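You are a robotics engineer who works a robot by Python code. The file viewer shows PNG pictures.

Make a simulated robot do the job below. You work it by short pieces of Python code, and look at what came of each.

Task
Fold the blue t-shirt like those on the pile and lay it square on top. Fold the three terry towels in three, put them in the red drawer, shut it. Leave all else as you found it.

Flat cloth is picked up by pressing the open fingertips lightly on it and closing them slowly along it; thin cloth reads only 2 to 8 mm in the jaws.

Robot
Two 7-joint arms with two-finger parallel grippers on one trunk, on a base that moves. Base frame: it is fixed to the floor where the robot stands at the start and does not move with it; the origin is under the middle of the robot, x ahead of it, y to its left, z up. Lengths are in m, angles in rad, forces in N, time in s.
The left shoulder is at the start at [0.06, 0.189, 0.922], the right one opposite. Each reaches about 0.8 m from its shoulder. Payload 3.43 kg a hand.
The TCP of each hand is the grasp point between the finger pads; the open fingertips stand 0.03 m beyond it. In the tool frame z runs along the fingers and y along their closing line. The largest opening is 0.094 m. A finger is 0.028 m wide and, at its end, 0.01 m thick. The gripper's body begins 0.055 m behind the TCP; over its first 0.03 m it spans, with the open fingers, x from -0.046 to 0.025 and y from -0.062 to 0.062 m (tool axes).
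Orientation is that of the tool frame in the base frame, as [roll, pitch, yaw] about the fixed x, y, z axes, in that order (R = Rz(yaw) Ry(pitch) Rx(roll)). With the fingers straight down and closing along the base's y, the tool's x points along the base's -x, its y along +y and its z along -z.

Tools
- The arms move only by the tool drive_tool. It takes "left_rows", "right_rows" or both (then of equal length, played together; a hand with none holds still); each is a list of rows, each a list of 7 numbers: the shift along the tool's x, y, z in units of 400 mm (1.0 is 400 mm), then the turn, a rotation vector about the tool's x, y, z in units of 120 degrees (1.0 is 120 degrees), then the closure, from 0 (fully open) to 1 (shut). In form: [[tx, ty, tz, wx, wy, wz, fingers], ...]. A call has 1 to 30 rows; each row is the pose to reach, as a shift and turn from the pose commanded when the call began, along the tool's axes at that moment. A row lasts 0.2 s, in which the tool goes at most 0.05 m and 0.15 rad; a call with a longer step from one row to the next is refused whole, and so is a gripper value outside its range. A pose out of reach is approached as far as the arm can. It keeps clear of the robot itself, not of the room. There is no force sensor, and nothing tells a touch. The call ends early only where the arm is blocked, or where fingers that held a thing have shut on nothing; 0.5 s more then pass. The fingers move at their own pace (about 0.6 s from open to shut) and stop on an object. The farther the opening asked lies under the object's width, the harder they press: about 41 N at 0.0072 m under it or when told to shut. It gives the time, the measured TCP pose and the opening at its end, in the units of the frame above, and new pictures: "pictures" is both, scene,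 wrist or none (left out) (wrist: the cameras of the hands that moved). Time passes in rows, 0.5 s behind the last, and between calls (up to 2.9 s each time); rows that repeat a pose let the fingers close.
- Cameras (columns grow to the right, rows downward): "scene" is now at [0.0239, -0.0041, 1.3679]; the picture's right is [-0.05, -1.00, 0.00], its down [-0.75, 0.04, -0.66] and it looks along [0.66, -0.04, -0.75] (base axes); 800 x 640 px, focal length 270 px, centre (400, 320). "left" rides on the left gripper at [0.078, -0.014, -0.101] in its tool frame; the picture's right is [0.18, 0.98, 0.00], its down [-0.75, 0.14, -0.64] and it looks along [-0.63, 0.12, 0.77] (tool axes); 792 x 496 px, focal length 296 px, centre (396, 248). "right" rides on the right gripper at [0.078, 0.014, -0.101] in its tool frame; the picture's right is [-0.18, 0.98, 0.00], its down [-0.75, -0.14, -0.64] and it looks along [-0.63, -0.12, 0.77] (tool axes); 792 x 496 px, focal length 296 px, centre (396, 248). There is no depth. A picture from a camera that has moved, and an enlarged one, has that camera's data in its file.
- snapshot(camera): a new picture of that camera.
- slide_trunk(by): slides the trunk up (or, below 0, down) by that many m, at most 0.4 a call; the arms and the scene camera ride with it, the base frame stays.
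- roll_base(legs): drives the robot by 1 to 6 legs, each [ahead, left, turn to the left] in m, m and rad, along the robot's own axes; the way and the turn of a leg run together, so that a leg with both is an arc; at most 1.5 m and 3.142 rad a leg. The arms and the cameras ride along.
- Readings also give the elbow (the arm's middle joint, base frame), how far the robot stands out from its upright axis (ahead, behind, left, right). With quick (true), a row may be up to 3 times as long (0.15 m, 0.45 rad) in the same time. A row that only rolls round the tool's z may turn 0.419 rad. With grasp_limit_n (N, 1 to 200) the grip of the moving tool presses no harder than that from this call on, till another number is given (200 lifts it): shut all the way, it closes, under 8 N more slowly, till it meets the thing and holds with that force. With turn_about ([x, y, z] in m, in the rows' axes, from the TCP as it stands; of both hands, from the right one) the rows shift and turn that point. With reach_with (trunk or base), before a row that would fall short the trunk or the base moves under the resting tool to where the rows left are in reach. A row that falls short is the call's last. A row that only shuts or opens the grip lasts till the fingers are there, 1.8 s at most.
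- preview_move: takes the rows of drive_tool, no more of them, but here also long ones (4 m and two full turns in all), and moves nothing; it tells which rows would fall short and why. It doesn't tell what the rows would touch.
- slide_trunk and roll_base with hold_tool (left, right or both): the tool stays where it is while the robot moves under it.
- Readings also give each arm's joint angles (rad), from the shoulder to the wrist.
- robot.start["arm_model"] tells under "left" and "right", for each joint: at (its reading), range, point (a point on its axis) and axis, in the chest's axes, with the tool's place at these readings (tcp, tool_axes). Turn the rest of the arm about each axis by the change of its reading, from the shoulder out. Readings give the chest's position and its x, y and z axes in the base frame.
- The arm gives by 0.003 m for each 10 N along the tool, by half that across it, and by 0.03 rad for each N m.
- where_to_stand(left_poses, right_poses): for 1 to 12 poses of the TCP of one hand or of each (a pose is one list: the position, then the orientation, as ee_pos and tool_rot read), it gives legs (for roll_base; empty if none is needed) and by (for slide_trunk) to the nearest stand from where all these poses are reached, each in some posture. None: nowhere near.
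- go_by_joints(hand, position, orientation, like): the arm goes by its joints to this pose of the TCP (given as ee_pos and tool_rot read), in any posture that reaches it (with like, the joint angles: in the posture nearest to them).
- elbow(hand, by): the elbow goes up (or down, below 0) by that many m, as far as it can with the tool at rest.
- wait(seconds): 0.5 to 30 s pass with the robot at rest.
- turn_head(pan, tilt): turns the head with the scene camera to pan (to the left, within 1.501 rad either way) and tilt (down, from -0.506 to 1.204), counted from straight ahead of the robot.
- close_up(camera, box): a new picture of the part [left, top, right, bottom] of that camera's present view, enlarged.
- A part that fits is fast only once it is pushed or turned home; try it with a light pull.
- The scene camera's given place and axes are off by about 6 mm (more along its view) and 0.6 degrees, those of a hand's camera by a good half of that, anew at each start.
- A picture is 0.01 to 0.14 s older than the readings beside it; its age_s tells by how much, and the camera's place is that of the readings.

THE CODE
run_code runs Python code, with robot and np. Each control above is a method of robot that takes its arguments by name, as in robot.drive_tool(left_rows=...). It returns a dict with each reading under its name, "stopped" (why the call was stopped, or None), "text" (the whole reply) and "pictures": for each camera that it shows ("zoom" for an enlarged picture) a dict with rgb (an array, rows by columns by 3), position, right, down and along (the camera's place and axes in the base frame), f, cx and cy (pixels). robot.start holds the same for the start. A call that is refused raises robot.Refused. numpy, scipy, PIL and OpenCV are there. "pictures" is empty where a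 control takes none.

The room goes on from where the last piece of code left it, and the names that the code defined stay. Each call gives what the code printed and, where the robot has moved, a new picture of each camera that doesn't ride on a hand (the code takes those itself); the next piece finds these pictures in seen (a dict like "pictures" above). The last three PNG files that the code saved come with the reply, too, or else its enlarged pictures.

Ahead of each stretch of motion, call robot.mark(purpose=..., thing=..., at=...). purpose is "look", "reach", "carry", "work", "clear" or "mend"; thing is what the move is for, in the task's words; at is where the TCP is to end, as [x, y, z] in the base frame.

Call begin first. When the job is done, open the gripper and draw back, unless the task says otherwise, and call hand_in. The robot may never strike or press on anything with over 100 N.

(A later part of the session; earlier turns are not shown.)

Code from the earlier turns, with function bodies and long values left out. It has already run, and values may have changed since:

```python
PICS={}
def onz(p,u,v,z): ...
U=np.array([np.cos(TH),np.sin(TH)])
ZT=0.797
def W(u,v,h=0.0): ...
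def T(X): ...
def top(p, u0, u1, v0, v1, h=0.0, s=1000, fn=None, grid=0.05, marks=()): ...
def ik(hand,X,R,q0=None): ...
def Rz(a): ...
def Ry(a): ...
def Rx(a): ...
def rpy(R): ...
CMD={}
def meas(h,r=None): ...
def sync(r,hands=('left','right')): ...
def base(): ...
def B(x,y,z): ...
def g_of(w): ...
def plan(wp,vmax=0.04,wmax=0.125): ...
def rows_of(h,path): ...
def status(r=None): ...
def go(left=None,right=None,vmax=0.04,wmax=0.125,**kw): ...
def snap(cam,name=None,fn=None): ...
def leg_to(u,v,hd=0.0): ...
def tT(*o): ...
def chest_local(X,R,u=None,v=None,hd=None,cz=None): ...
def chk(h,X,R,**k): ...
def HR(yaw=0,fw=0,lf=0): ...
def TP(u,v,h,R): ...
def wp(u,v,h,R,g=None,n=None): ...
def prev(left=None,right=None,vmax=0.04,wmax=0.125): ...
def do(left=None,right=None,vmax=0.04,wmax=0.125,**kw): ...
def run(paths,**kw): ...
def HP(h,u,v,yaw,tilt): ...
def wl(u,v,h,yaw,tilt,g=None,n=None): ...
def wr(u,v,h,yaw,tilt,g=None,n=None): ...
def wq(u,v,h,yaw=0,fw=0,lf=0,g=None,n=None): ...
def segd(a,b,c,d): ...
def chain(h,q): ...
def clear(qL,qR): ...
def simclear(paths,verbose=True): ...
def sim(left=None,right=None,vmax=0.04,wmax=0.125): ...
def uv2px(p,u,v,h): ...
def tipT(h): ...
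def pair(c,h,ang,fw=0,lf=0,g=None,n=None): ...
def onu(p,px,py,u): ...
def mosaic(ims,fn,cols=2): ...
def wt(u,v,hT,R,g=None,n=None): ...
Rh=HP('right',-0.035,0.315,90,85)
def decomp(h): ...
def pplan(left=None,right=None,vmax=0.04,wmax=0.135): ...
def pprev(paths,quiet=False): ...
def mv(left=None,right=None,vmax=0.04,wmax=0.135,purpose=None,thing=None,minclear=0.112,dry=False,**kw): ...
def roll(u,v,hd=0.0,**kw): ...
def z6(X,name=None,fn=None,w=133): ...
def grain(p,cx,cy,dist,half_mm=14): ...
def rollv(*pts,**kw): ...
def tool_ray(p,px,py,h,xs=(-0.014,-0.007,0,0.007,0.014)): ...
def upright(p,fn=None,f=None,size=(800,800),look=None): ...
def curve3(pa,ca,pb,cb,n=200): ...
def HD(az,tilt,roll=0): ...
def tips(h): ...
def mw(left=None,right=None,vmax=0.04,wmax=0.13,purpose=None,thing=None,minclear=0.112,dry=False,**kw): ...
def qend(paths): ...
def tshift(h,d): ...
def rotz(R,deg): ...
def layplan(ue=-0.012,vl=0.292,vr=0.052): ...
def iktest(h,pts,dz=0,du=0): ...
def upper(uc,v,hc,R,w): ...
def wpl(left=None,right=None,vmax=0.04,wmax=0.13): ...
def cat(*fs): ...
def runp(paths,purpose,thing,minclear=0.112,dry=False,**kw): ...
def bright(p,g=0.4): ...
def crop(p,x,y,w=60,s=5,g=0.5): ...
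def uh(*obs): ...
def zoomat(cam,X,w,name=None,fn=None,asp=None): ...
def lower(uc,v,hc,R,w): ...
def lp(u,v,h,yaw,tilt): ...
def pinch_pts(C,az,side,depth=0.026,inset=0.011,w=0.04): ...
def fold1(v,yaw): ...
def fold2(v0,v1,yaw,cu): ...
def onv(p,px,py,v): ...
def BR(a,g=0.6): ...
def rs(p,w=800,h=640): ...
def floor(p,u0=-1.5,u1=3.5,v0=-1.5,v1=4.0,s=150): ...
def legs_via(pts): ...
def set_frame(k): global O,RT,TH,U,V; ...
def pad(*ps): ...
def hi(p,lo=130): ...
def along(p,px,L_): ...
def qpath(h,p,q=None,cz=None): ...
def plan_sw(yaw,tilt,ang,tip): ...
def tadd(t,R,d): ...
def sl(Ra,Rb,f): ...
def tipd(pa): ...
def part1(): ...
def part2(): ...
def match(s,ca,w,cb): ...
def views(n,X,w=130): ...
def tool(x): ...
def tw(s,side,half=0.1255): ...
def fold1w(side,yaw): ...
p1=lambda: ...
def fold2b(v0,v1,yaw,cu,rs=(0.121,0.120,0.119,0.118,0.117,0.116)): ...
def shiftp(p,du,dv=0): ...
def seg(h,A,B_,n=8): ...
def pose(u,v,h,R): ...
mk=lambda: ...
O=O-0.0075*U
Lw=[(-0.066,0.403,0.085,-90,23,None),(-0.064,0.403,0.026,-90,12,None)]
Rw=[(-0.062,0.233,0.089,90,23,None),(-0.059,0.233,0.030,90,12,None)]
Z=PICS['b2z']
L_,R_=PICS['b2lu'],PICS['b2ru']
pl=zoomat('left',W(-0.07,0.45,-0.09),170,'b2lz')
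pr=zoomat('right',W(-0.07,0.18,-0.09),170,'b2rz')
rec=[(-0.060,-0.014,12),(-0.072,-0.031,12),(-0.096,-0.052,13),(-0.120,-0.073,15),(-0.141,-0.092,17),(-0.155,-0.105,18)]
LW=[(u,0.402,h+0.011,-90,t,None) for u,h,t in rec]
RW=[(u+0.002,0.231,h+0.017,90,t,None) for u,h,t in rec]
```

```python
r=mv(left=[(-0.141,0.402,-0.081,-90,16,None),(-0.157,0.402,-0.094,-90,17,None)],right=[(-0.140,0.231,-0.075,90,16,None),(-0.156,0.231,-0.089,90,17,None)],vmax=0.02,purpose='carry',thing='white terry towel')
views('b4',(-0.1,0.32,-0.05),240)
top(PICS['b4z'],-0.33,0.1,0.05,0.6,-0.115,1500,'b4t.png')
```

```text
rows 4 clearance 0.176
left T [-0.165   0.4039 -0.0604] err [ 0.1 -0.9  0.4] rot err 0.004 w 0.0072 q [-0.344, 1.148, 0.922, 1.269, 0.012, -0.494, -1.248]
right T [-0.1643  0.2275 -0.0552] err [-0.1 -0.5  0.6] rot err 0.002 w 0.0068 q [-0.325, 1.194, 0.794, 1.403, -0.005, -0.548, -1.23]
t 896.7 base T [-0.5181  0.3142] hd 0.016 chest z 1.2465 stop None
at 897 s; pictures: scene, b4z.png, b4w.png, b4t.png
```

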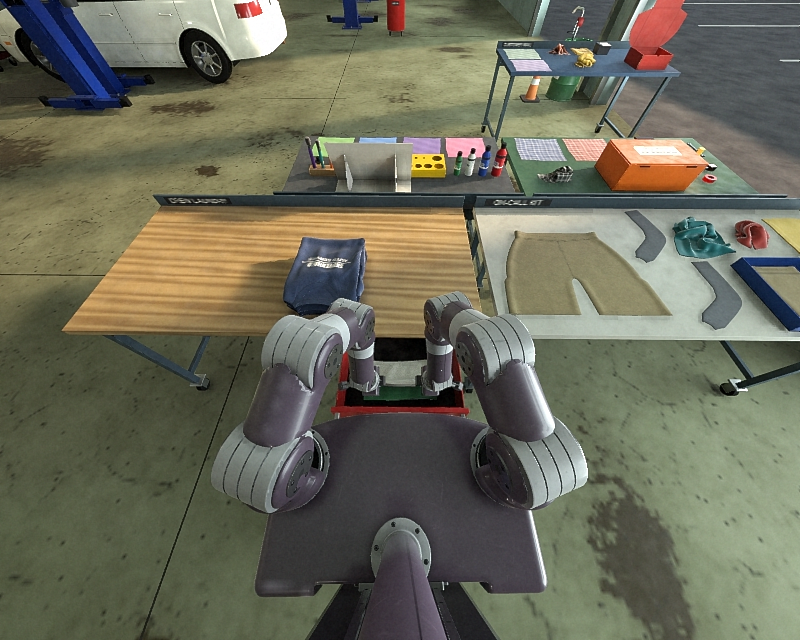

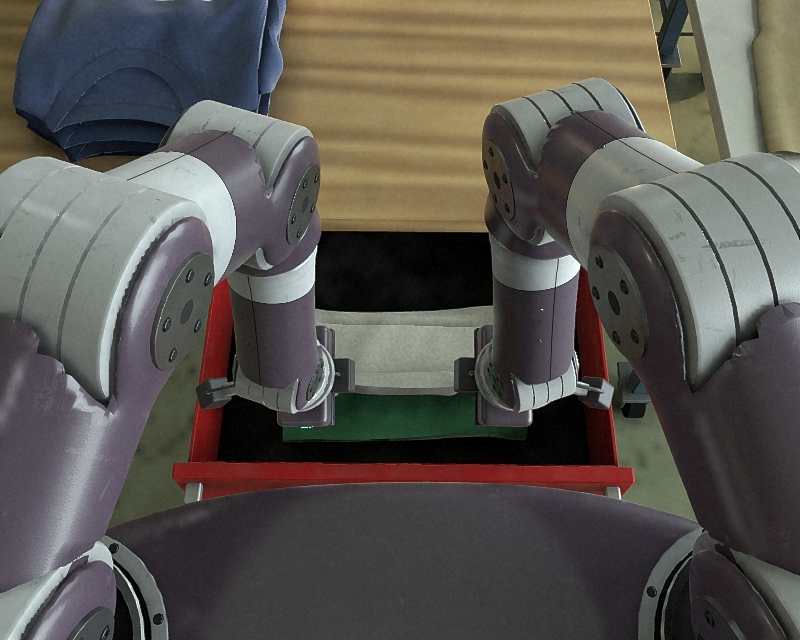

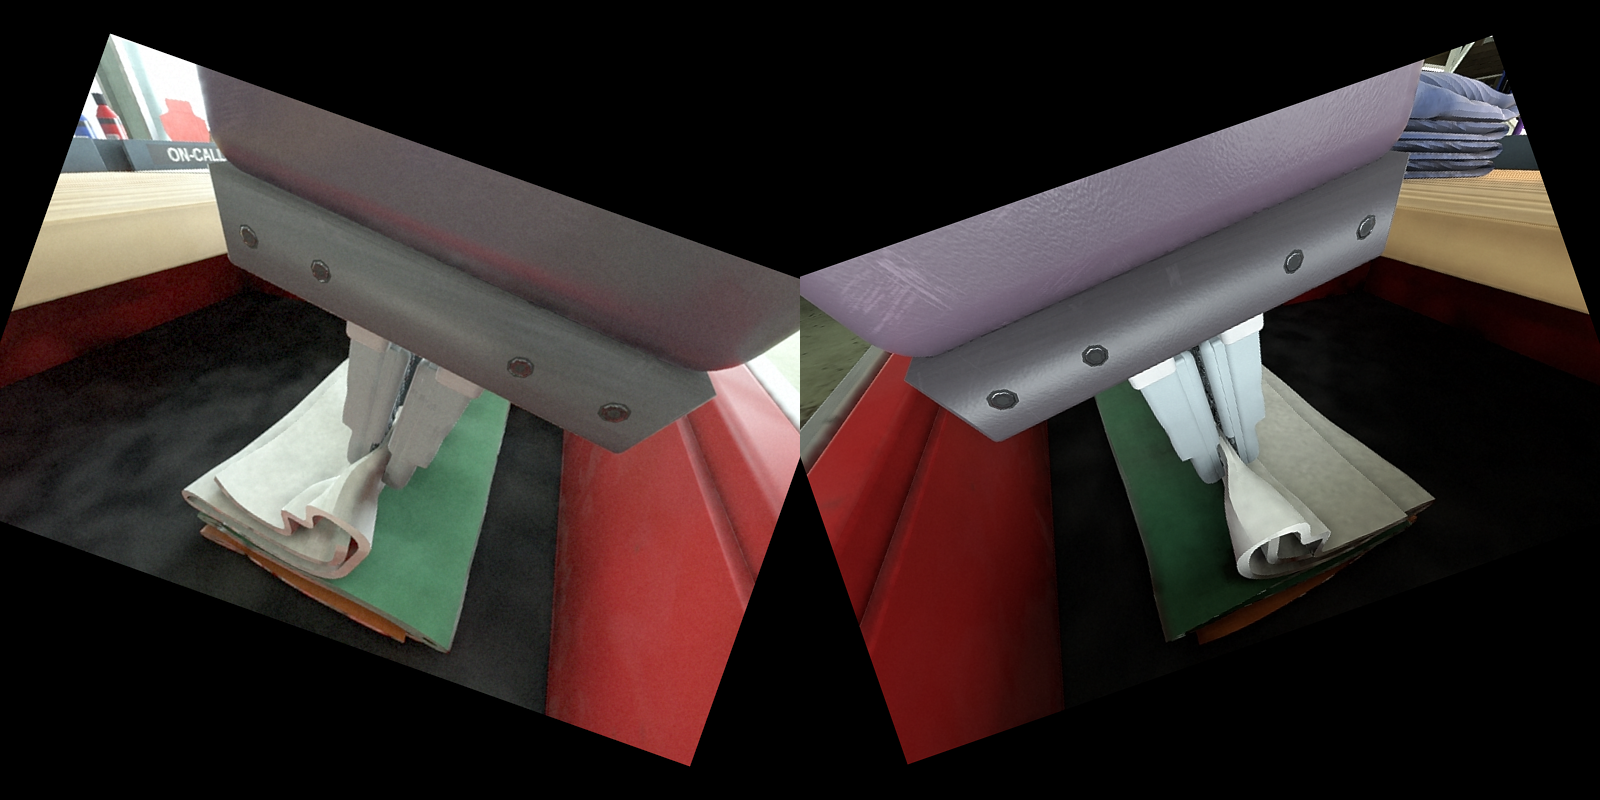

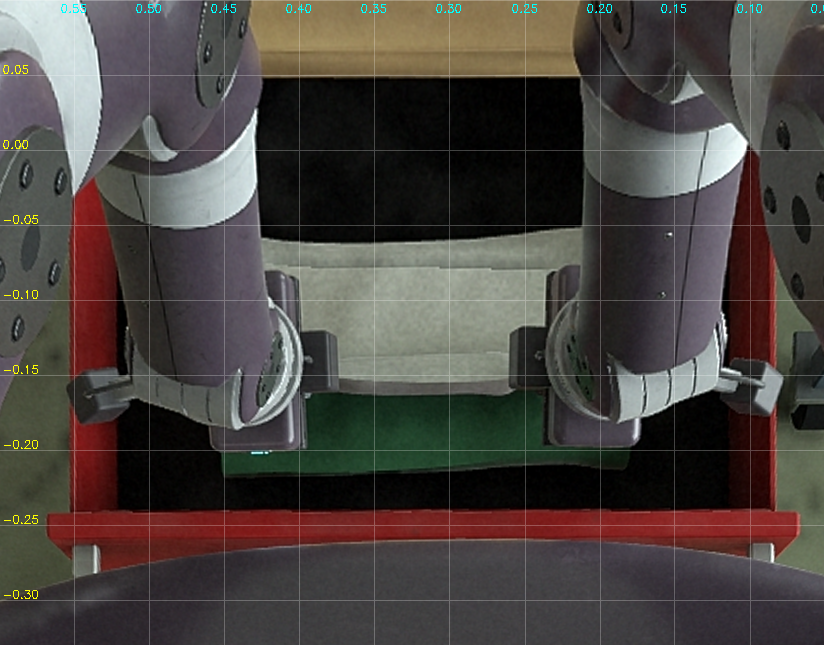

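```python
def rel(v,h0,yaw): return [(-0.157,v,h0,yaw,16.5,0.036,3),(-0.163,v,h0+0.018,yaw,14,None,2),(-0.176,v,h0+0.042,yaw,12.5,None,2),(-0.172,v,0.03,yaw,16,None)]
r=mv(left=rel(0.402,-0.094,-90),right=rel(0.231,-0.089,90),vmax=0.03,purpose='clear',thing='white terry towel')
views('b5',(-0.1,0.32,-0.05),240)
top(PICS['b5z'],-0.33,0.1,0.05,0.6,-0.11,1500,'b5t.png')
```

```text
rows 10 clearance 0.176
left T [-0.1801  0.4041  0.0635] err [-0.4 -0.5  0.2] rot err 0.002 w 0.0365 q [-0.36, 0.646, 0.976, 1.7, 0.007, -0.461, -1.229]
right T [-0.1793  0.2271  0.0635] err [ 0.2 -1.1  0.2] rot err 0.002 w 0.0357 q [-0.342, 0.737, 0.836, 1.808, 0.0, -0.517, -1.215]
t 899.2 base T [-0.5181  0.3142] hd 0.016 chest z 1.2465 stop None
at 899 s; pictures: scene, b5z.png, b5w.png, b5t.png
```

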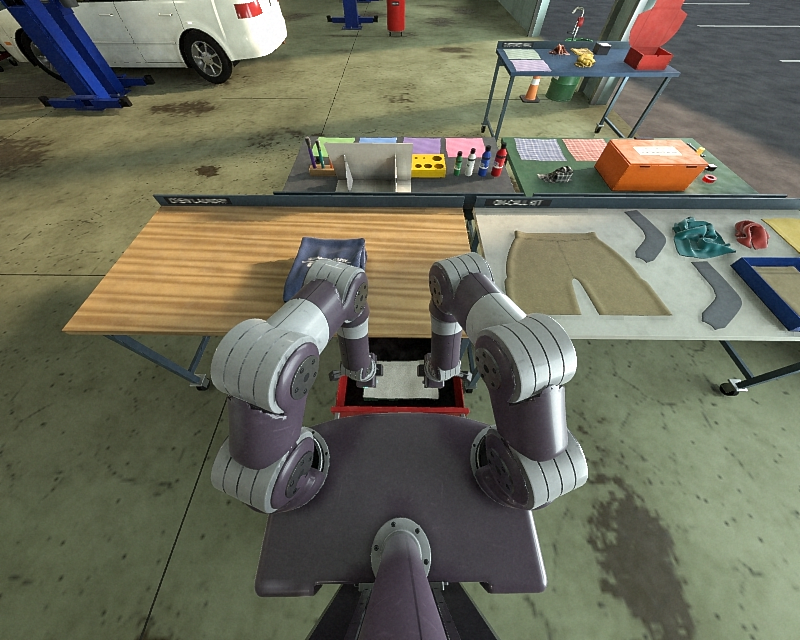

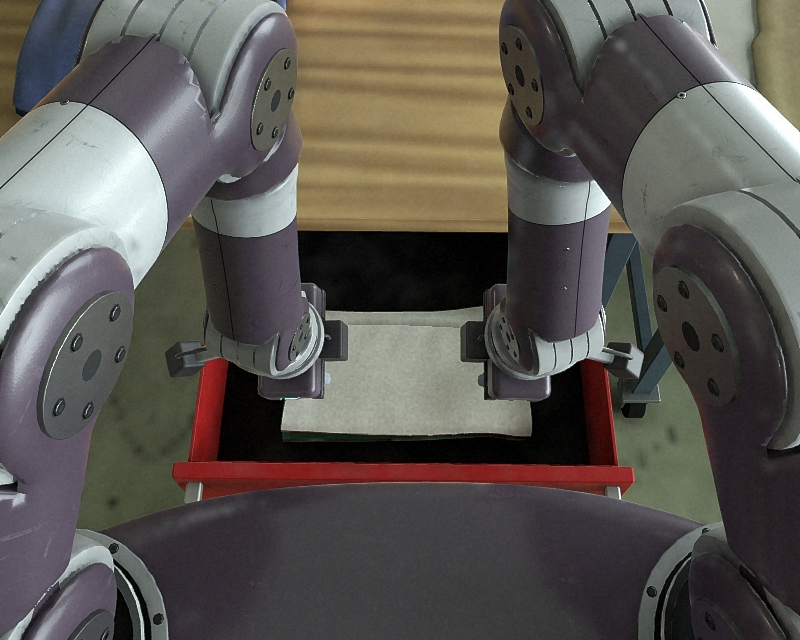

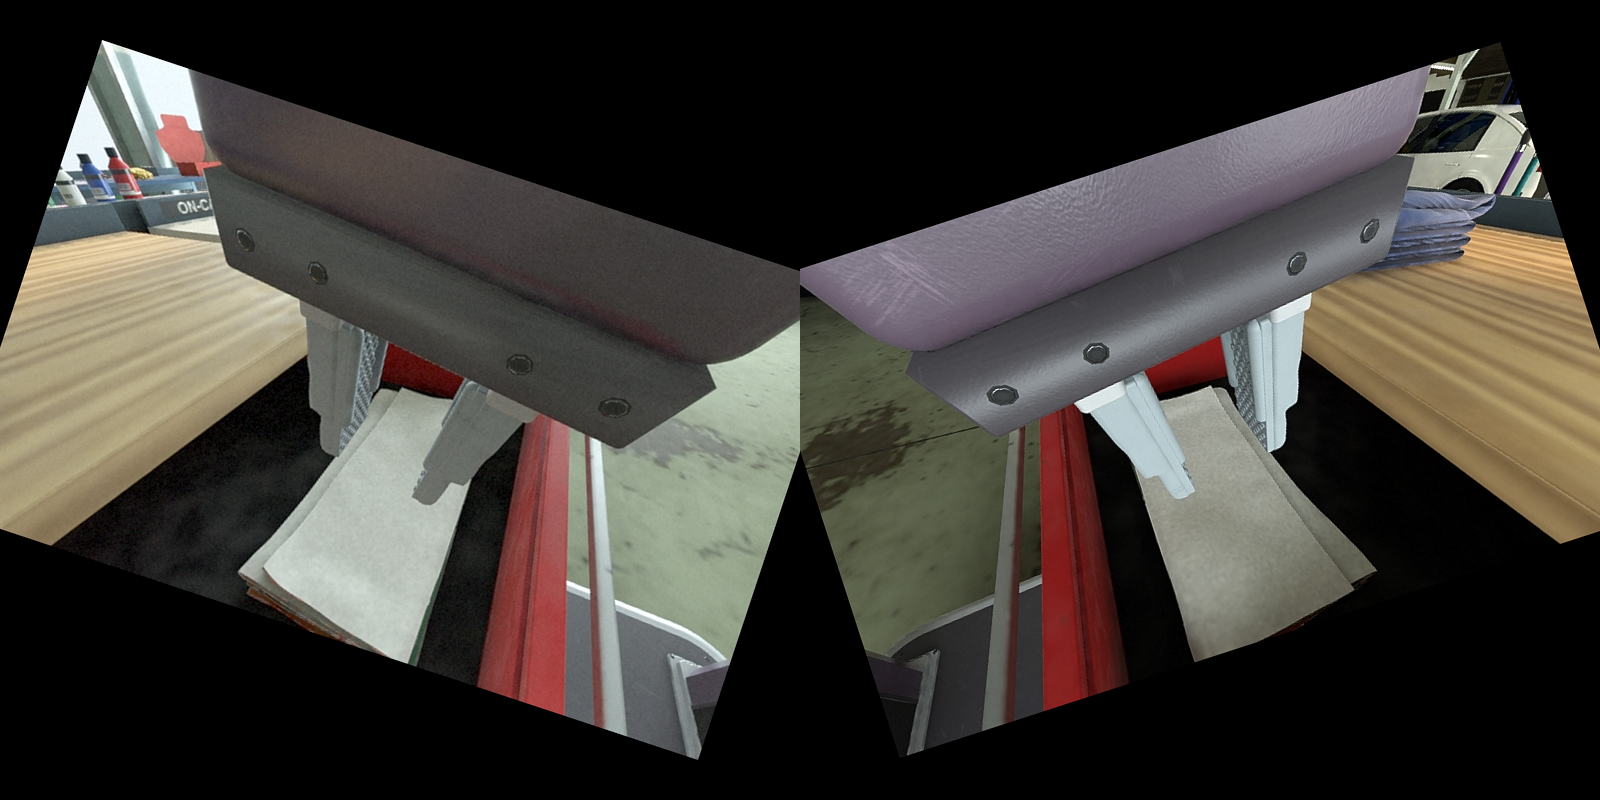

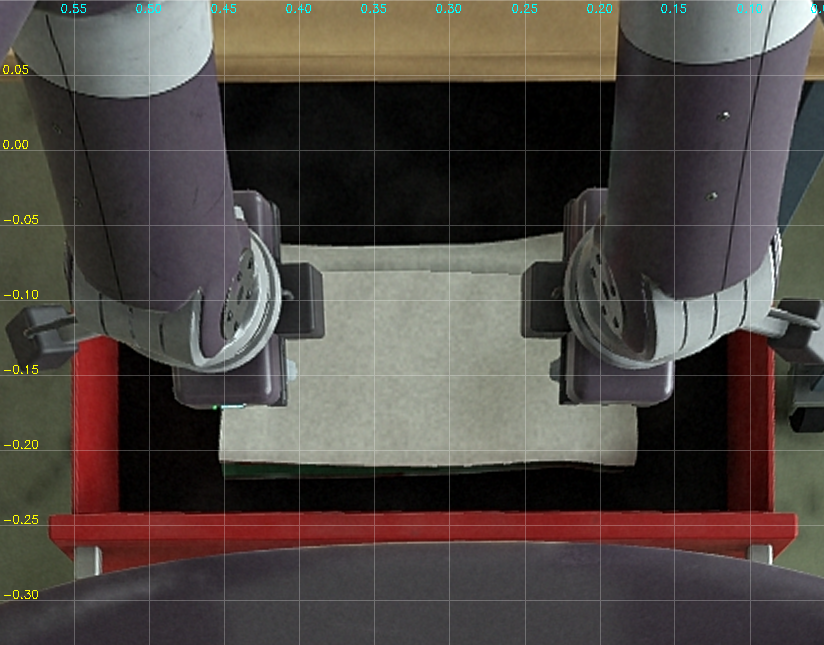

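```python
print(Rh.round(2)); print(HD(0,85,90).round(2))
b=T(np.r_[base()[:2],ZT])
for bu,bv in ((-0.68,0.49),(-0.72,0.49),(-0.72,0.40)):
  for cz in (1.2465,1.177):
    for tl in (65,75,85):
        R=HD(0,tl,90); du,dv=b[0]-bu,b[1]-bv
        P=[CMD['right']]+[(wt(u+du,0.315+dv,-0.057,R)[0],R) for u in (-0.335,-0.283,0.018)]
        q=None; out=[]
        for i in range(3):
            w,q,_=qpath('right',seg('right',P[i],P[i+1],10),q,cz=cz); out.append((float(w),q.tolist()))
        print(bu,bv,cz,tl,out[0],out[2])
```

```text
[[-0.23 -0.08  0.97]
 [-0.97  0.02 -0.23]
 [-0.   -1.   -0.09]]
[[-0.23 -0.08  0.97]
 [-0.97  0.02 -0.23]
 [-0.   -1.   -0.09]]
-0.68 0.49 1.2465 65 (0.0, [-0.17, 1.61, 1.09, 1.04, 0.17, -1.72, -1.47]) (0.0, [-0.01, 2.1, 0.08, 0.39, 0.05, -0.56, -1.6])
-0.68 0.49 1.2465 75 (0.0, [-0.21, 1.8, 1.03, 0.86, 0.23, -1.85, -1.45]) (0.0137, [-0.01, 2.39, -0.22, 0.34, 0.05, -0.66, -1.6])
-0.68 0.49 1.2465 85 (0.0, [-0.24, 2.01, 0.92, 0.69, 0.28, -1.94, -1.44]) (0.0424, [-0.01, 2.43, -0.22, 0.34, 0.04, -0.82, -1.59])
-0.68 0.49 1.177 65 (0.0, [-0.17, 1.28, 1.27, 1.27, 0.17, -1.8, -1.45]) (0.0, [-0.01, 1.58, 0.46, 0.7, 0.04, -0.73, -1.59])
-0.68 0.49 1.177 75 (0.0, [-0.21, 1.46, 1.24, 1.1, 0.24, -1.95, -1.42]) (0.0, [-0.01, 1.74, 0.42, 0.58, 0.04, -0.9, -1.59])
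-0.68 0.49 1.177 85 (0.0, [-0.24, 1.6, 1.34, 0.74, 0.28, -2.0, -1.43]) (0.0, [-0.02, 2.0, 0.3, 0.33, 0.04, -0.97, -1.59])
-0.72 0.49 1.2465 65 (0.0, [-0.1, 1.57, 1.04, 1.04, 0.11, -1.63, -1.51]) (0.0272, [-0.01, 2.28, -0.22, 0.34, 0.06, -0.38, -1.61])
-0.72 0.49 1.2465 75 (0.0, [-0.12, 1.76, 0.97, 0.88, 0.13, -1.77, -1.51]) (0.0466, [-0.01, 2.33, -0.22, 0.34, 0.04, -0.56, -1.6])
-0.72 0.49 1.2465 85 (0.0, [-0.13, 1.97, 0.87, 0.7, 0.15, -1.87, -1.51]) (0.0732, [-0.01, 2.37, -0.22, 0.34, 0.03, -0.71, -1.59])
-0.72 0.49 1.177 65 (0.0, [-0.1, 1.24, 1.19, 1.28, 0.11, -1.7, -1.51]) (0.0, [-0.01, 1.78, 0.24, 0.52, 0.05, -0.54, -1.6])
-0.72 0.49 1.177 75 (0.0, [-0.12, 1.42, 1.18, 1.11, 0.13, -1.86, -1.5]) (0.0, [-0.01, 2.0, 0.11, 0.4, 0.04, -0.68, -1.6])
-0.72 0.49 1.177 85 (0.0, [-0.13, 1.6, 1.13, 0.92, 0.16, -1.99, -1.49]) (0.0161, [-0.01, 2.32, -0.22, 0.34, 0.04, -0.76, -1.6])
-0.72 0.4 1.2465 65 (0.0, [-0.74, 1.56, 0.93, 1.06, 0.67, -1.45, -1.29]) (0.0372, [-0.19, 2.27, -0.22, 0.34, 0.45, -0.38, -1.9])
-0.72 0.4 1.2465 75 (0.0, [-0.81, 1.74, 0.87, 0.9, 0.79, -1.57, -1.3]) (0.0562, [-0.2, 2.32, -0.22, 0.34, 0.33, -0.55, -1.79])
-0.72 0.4 1.2465 85 (0.0, [-0.84, 1.95, 0.76, 0.73, 0.86, -1.68, -1.34]) (0.0821, [-0.2, 2.36, -0.22, 0.34, 0.27, -0.7, -1.73])
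-0.72 0.4 1.177 65 (0.0, [-0.74, 1.25, 1.06, 1.31, 0.67, -1.5, -1.25]) (0.0, [-0.2, 1.88, 0.12, 0.49, 0.42, -0.5, -1.85])
-0.72 0.4 1.177 75 (0.0, [-0.81, 1.41, 1.04, 1.15, 0.79, -1.63, -1.24]) (0.0014, [-0.21, 2.26, -0.21, 0.34, 0.4, -0.58, -1.85])
-0.72 0.4 1.177 85 (0.0, [-0.84, 1.59, 0.98, 0.99, 0.88, -1.76, -1.25]) (0.026, [-0.21, 2.3, -0.22, 0.34, 0.31, -0.75, -1.77])
at 899 s; pictures: none, as the robot has not moved
```

```python
robot.mark(purpose='reach',thing='red drawer',at=[float(x) for x in W(-0.36,0.315,-0.054)])
r=roll(-0.675,0.50,0.0)
print(tips('left'),tips('right'))
views('c1',(-0.17,0.32,-0.05),260)
top(PICS['c1z'],-0.36,0.1,0.02,0.62,-0.057,1400,'c1t.png')
```

```text
left T [-0.3355  0.5882  0.0637] err [0. 0. 0.] rot err 0.000 w 0.0365 q [-0.36, 0.648, 0.977, 1.7, 0.007, -0.463, -1.229]
right T [-0.3383  0.4113  0.0639] err [0. 0. 0.] rot err 0.000 w 0.0357 q [-0.344, 0.735, 0.838, 1.808, 0.0, -0.518, -1.215]
t 901.4 base T [-0.6722  0.5013] hd -0.004 chest z 1.2466 stop None
[-0.3277  0.5853  0.0349] [-0.3306  0.414   0.035 ]
at 901 s; pictures: scene, c1z.png, c1w.png, c1t.png
```

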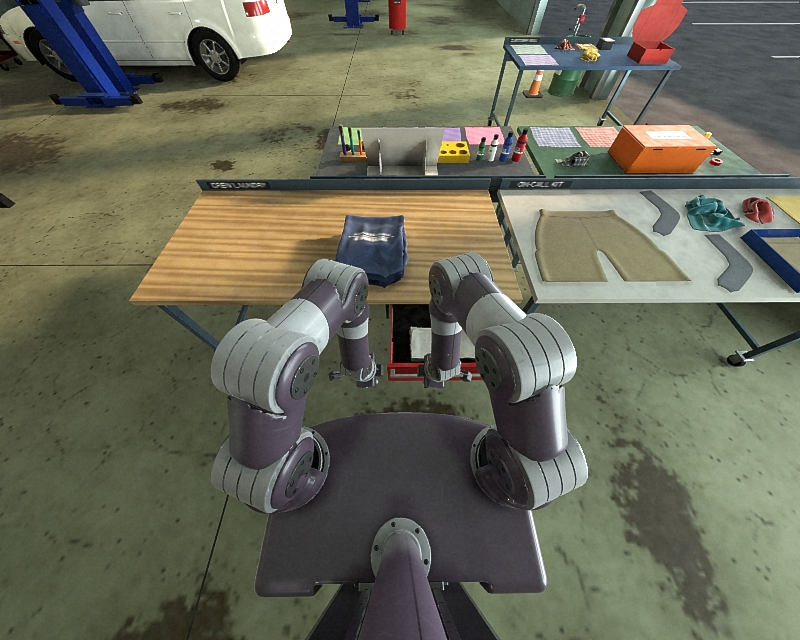

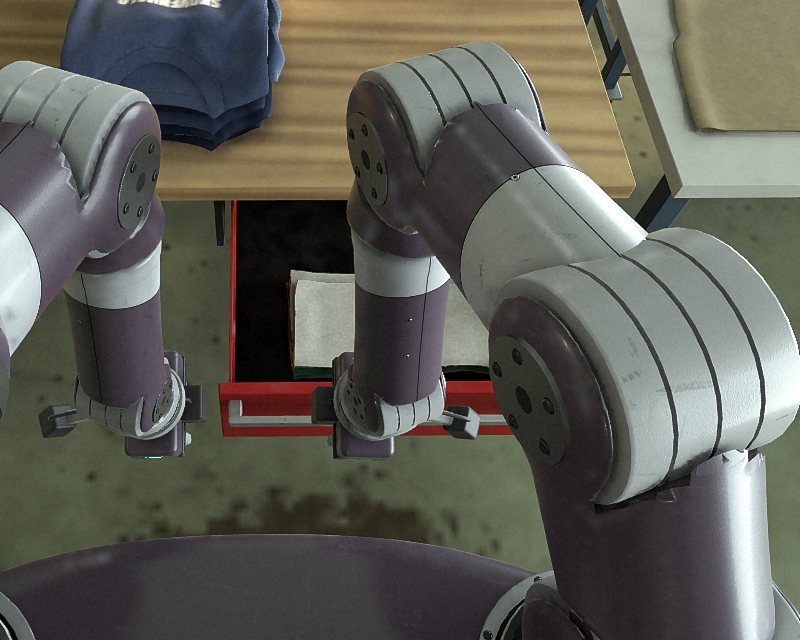

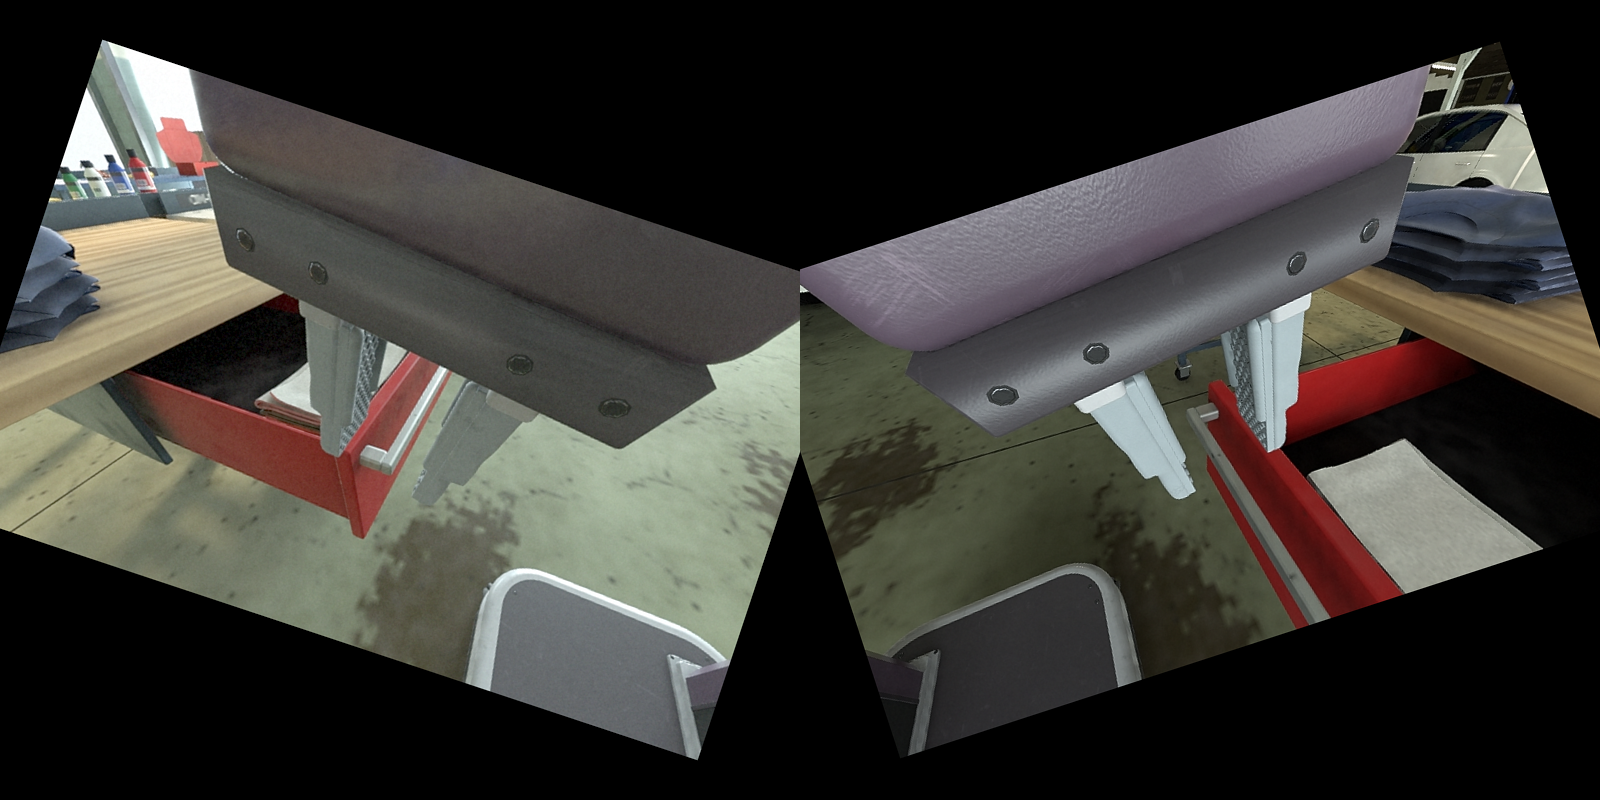

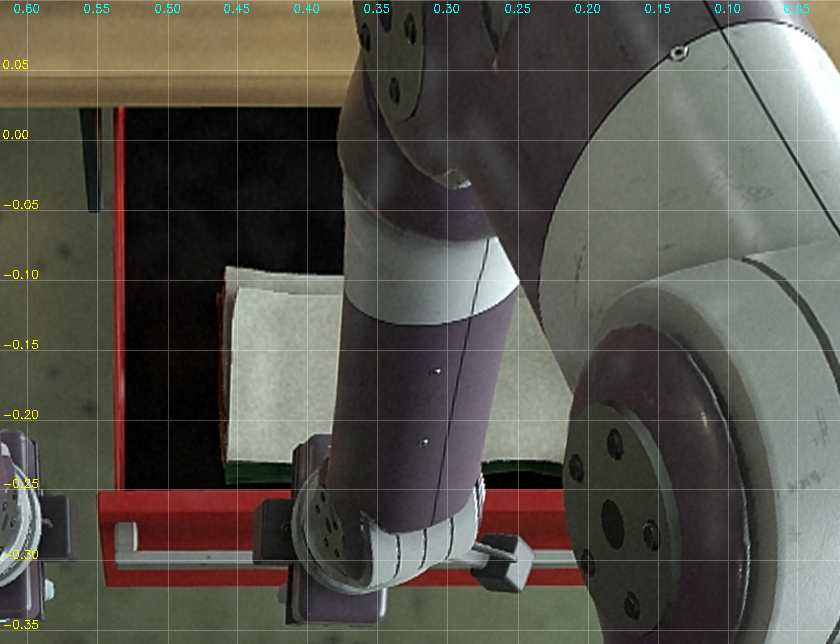

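```python
Z=PICS['c1z']; L_,R_=PICS['c1lu'],PICS['c1ru']
print('bar corner',tT((Z,229,416),(L_,387,462),(R_,387,409)),'edge',T(onz(Z,250,186,ZT)),T(onz(Z,615,185,ZT)))
Rd=HD(0,80,90)
pa=wpl(right=[((-0.335,0.36,0.04),sl(CMD['right'][1],Rd,0.5),0.04),((-0.332,0.315,0.013),Rd,0.04)])
ok=runp(pa,'reach','red drawer',dry=True); print(ok)
if ok:
    r=runp(pa,'reach','red drawer')
    if not r['stopped'] and 'short' not in r['text']:
        robot.mark(purpose='reach',thing='red drawer',at=[float(x) for x in W(-0.362,0.315,-0.052)])
        r=robot.slide_trunk(by=-0.07); sync(r); status(); print(tips('left'),tips('right'))
views('c2',(-0.2,0.32,-0.05),260)
```

```text
bar corner (array([-0.2984,  0.5352, -0.0526]), [0.0038, 0.0043, 0.0016]) edge [0.0058 0.5123 0.    ] [0.0054 0.0268 0.    ]
rows 10 clearance 0.186
right [-0.06  1.52  1.3   0.92  0.06 -2.   -1.54]
True
rows 10 clearance 0.186
left T [-0.3351  0.5874  0.0632] err [ 0.2 -0.9 -0.5] rot err 0.002 w 0.0365 q [-0.36, 0.648, 0.976, 1.698, 0.007, -0.463, -1.229]
right T [-0.3612  0.315   0.0176] err [ 0.3 -0.1 -0.6] rot err 0.004 w 0.0388 q [-0.005, 1.503, 1.363, 0.853, -0.003, -1.979, -1.573]
t 904.0 base T [-0.6722  0.5013] hd -0.004 chest z 1.2466 stop None
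left T [-0.3354  0.5873 -0.0061] err [0. 0. 0.] rot err 0.000 w 0.0365 q [-0.36, 0.651, 0.993, 1.679, 0.007, -0.461, -1.229]
right T [-0.3616  0.3143 -0.0517] err [0. 0. 0.] rot err 0.000 w 0.0388 q [0.005, 1.522, 1.342, 0.857, -0.014, -1.979, -1.58]
t 905.4 base T [-0.6722  0.5013] hd -0.004 chest z 1.1802 stop None
[-0.3277  0.5844 -0.0349] [-0.3321  0.3143 -0.0569]
at 905 s; pictures: scene, c2z.png, c2w.png
```

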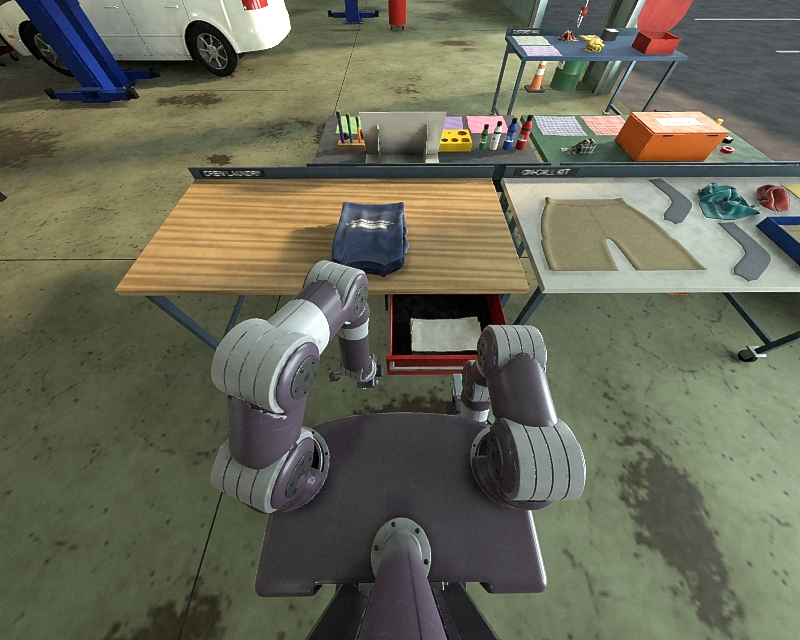

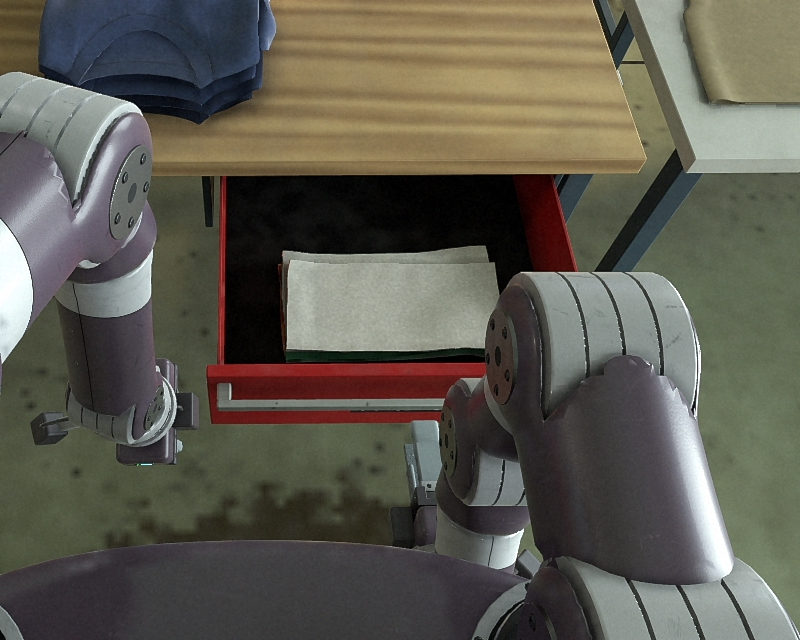

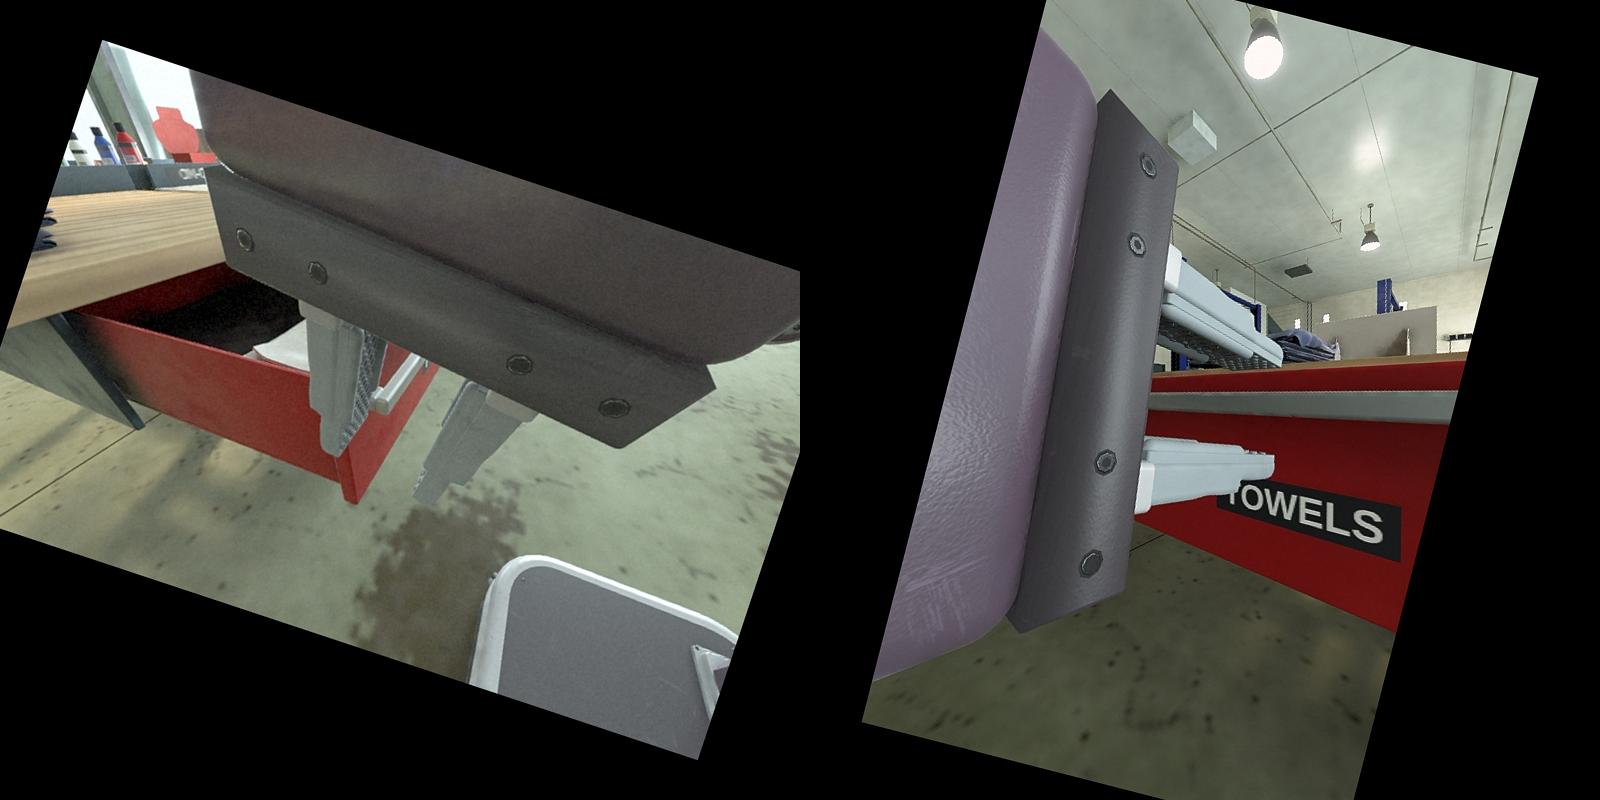

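```python
Z=PICS['c2z']; R_=PICS['c2ru']
for px in ((400,393),(400,411),(500,391),(500,416),(600,391),(600,420)): print(px,onu(R_,*px,-0.302))
print('scene bar',T(onz(Z,300,400,ZT-0.051)),T(onz(Z,300,407,ZT-0.051)),T(onz(Z,420,400,ZT-0.051)),T(onz(Z,420,407,ZT-0.051)),'edge',T(onz(Z,250,161,ZT)),T(onz(Z,620,159,ZT)))
p=zoomat('scene',W(-0.135,0.317,-0.11),135,'c2zz','c2zz.png')
top(p,-0.26,0.0,0.12,0.52,-0.11,2000,'c2t.png')
```

```text
(400, 393) [-0.302   0.3666 -0.0472]
(400, 411) [-0.302   0.3666 -0.0598]
(500, 391) [-0.302   0.2958 -0.0465]
(500, 416) [-0.302   0.2957 -0.0602]
(600, 391) [-0.302   0.2501 -0.047 ]
(600, 420) [-0.302   0.25   -0.0601]
scene bar [-0.2959  0.4448 -0.051 ] [-0.3042  0.4451 -0.051 ] [-0.2965  0.3107 -0.051 ] [-0.3048  0.3117 -0.051 ] edge [0.0047 0.4991 0.    ] [0.0056 0.032  0.    ]
at 905 s; pictures: c2zz.png, c2t.png
```

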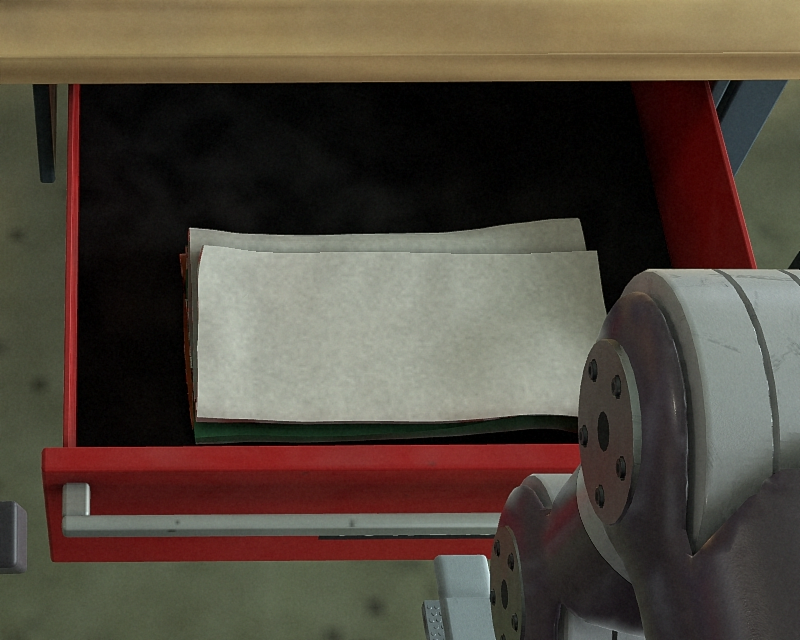

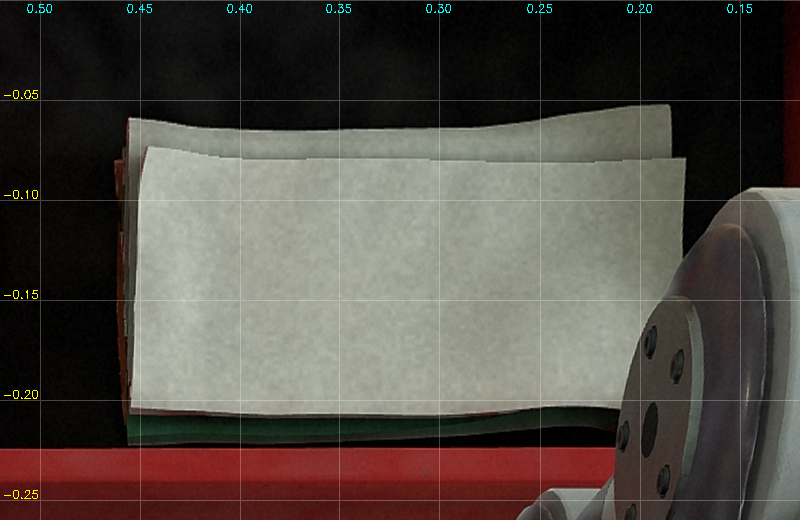

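```python
r=mw(right=[((-0.283,0.315,-0.056),Rd,0.036,3),(None,None,0.0,3),(None,None,0.0,1)],purpose='reach',thing='red drawer')
print('width',r['right_width'])
if 0.006<r['right_width']<0.018 and not r['stopped']:
    r=mw(right=[((-0.273,0.315,-0.056),Rd,None,1),((-0.015,0.315,-0.056),Rd,None,11),((0.005,0.315,-0.056),Rd,None,2)],purpose='work',thing='red drawer')
    X,R=meas('right',r); print('tips',T(X+0.03*R[:,2]))
views('c3',(0.0,0.32,-0.05),220)
```

```text
rows 7 clearance 0.274
left T [-0.3349  0.5873 -0.0063] err [ 0.5 -0.1 -0.2] rot err 0.001 w 0.0365 q [-0.36, 0.649, 0.993, 1.679, 0.007, -0.461, -1.229]
right T [-0.3122  0.3154 -0.0521] err [ 0.4  0.4 -1.3] rot err 0.005 w 0.0152 q [-0.01, 1.422, 1.396, 0.735, 0.0, -1.812, -1.569]
t 907.9 base T [-0.6722  0.5013] hd -0.004 chest z 1.18 stop None
width 0.0152
rows 14 clearance 0.271
left T [-0.3351  0.5877 -0.0063] err [ 0.4  0.3 -0.2] rot err 0.000 w 0.0365 q [-0.36, 0.651, 0.993, 1.677, 0.007, -0.461, -1.229]
right T [-0.0291  0.3156 -0.0529] err [-4.3  1.7 -2.1] rot err 0.012 w 0.0152 q [-0.005, 1.761, 0.595, 0.382, -0.007, -1.004, -1.562]
t 911.0 base T [-0.6722  0.5013] hd -0.004 chest z 1.1803 stop None
tips [ 0.0005  0.3158 -0.0578]
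at 911 s; pictures: scene, c3z.png, c3w.png
```

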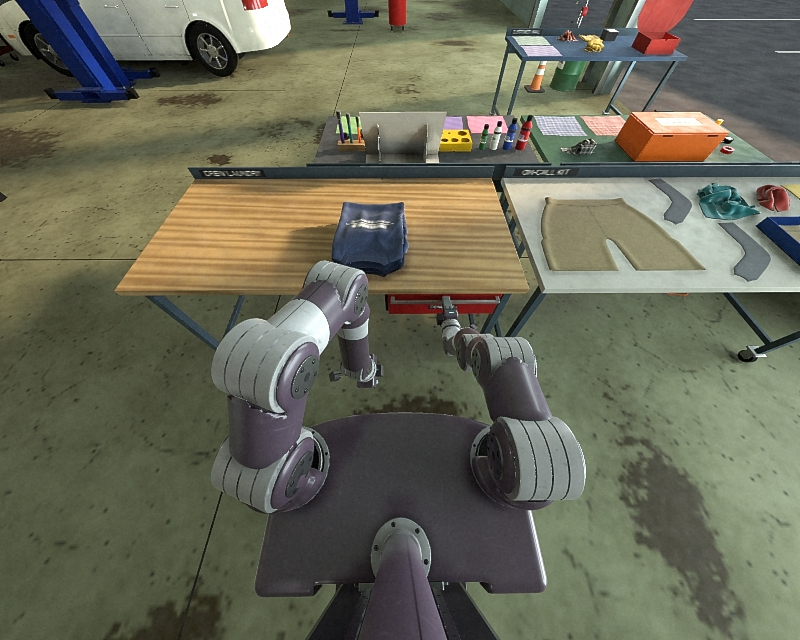

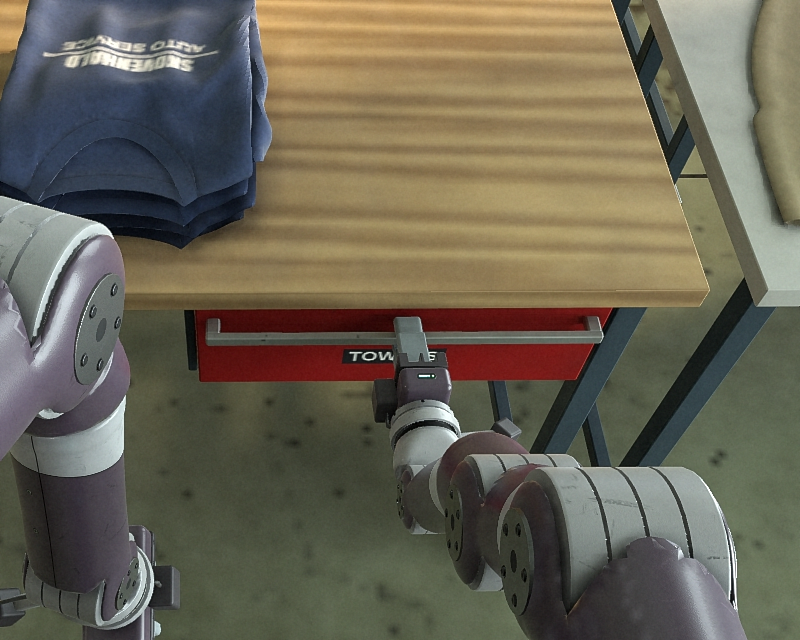

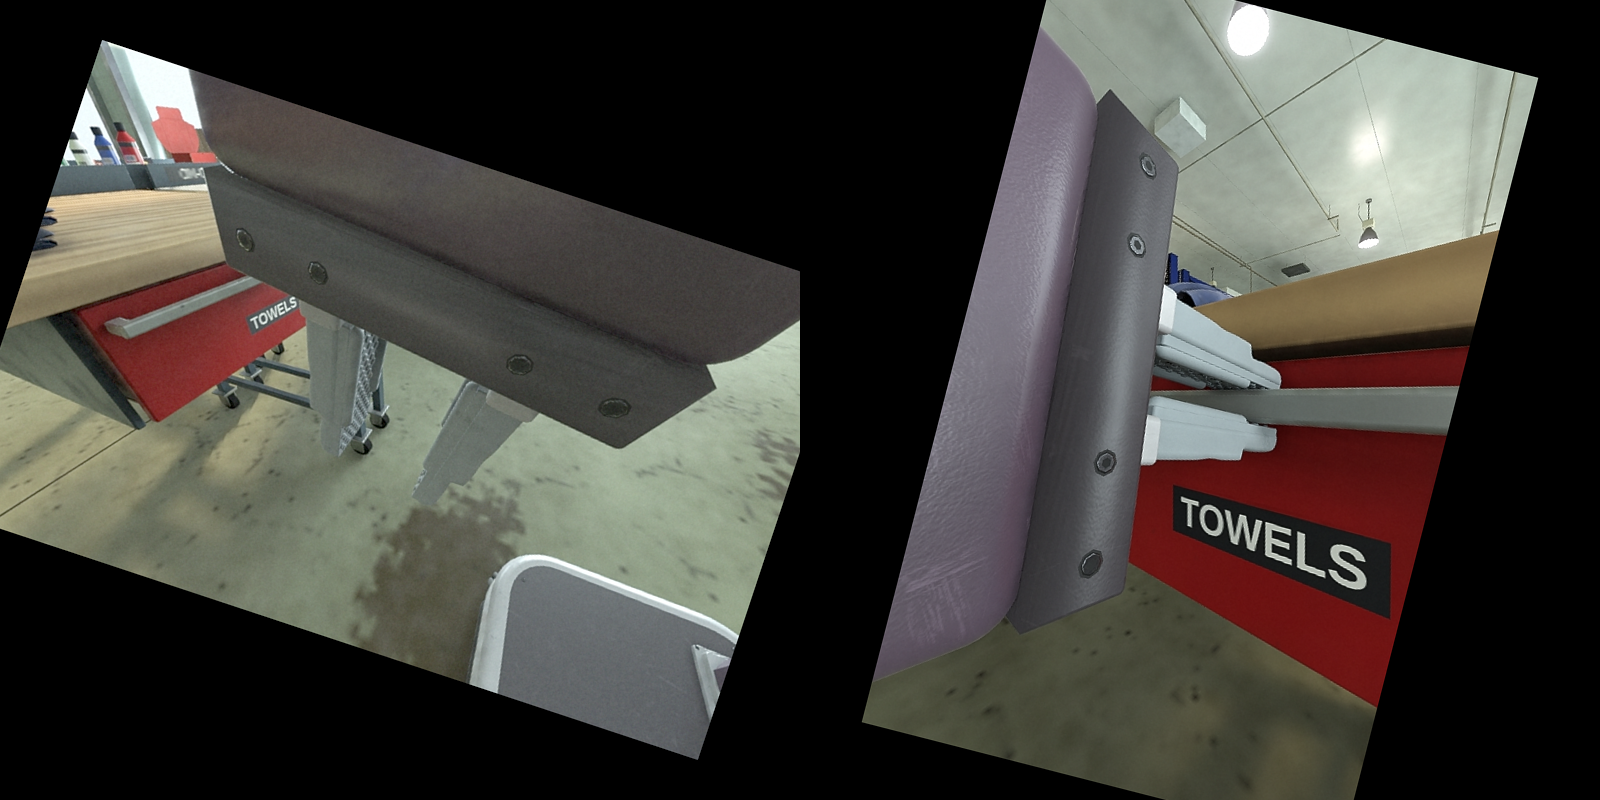

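```python
r=mw(right=[((0.021,0.315,-0.056),Rd,None,3)],purpose='work',thing='red drawer')
X,R=meas('right',r); print('tips',T(X+0.03*R[:,2]))
views('c4',(0.0,0.32,-0.05),220)
Z=PICS['c4z']
pl=zoomat('left',W(0.03,0.545,-0.09),130,'c4lz','c4lz.png')
```

```text
rows 3 clearance 0.287
left T [-0.3373  0.5875 -0.0057] err [-1.8  0.6  0.4] rot err 0.003 w 0.0365 q [-0.36, 0.653, 0.993, 1.677, 0.007, -0.461, -1.229]
right T [-0.0187  0.3157 -0.0531] err [-9.7  3.1 -2.3] rot err 0.012 w 0.0152 q [-0.005, 1.829, 0.51, 0.347, -0.007, -0.948, -1.562]
t 912.1 base T [-0.6726  0.5013] hd -0.004 chest z 1.1804 stop None
tips [ 0.0109  0.3159 -0.058 ]
at 912 s; pictures: scene, c4z.png, c4w.png, c4lz.png
```

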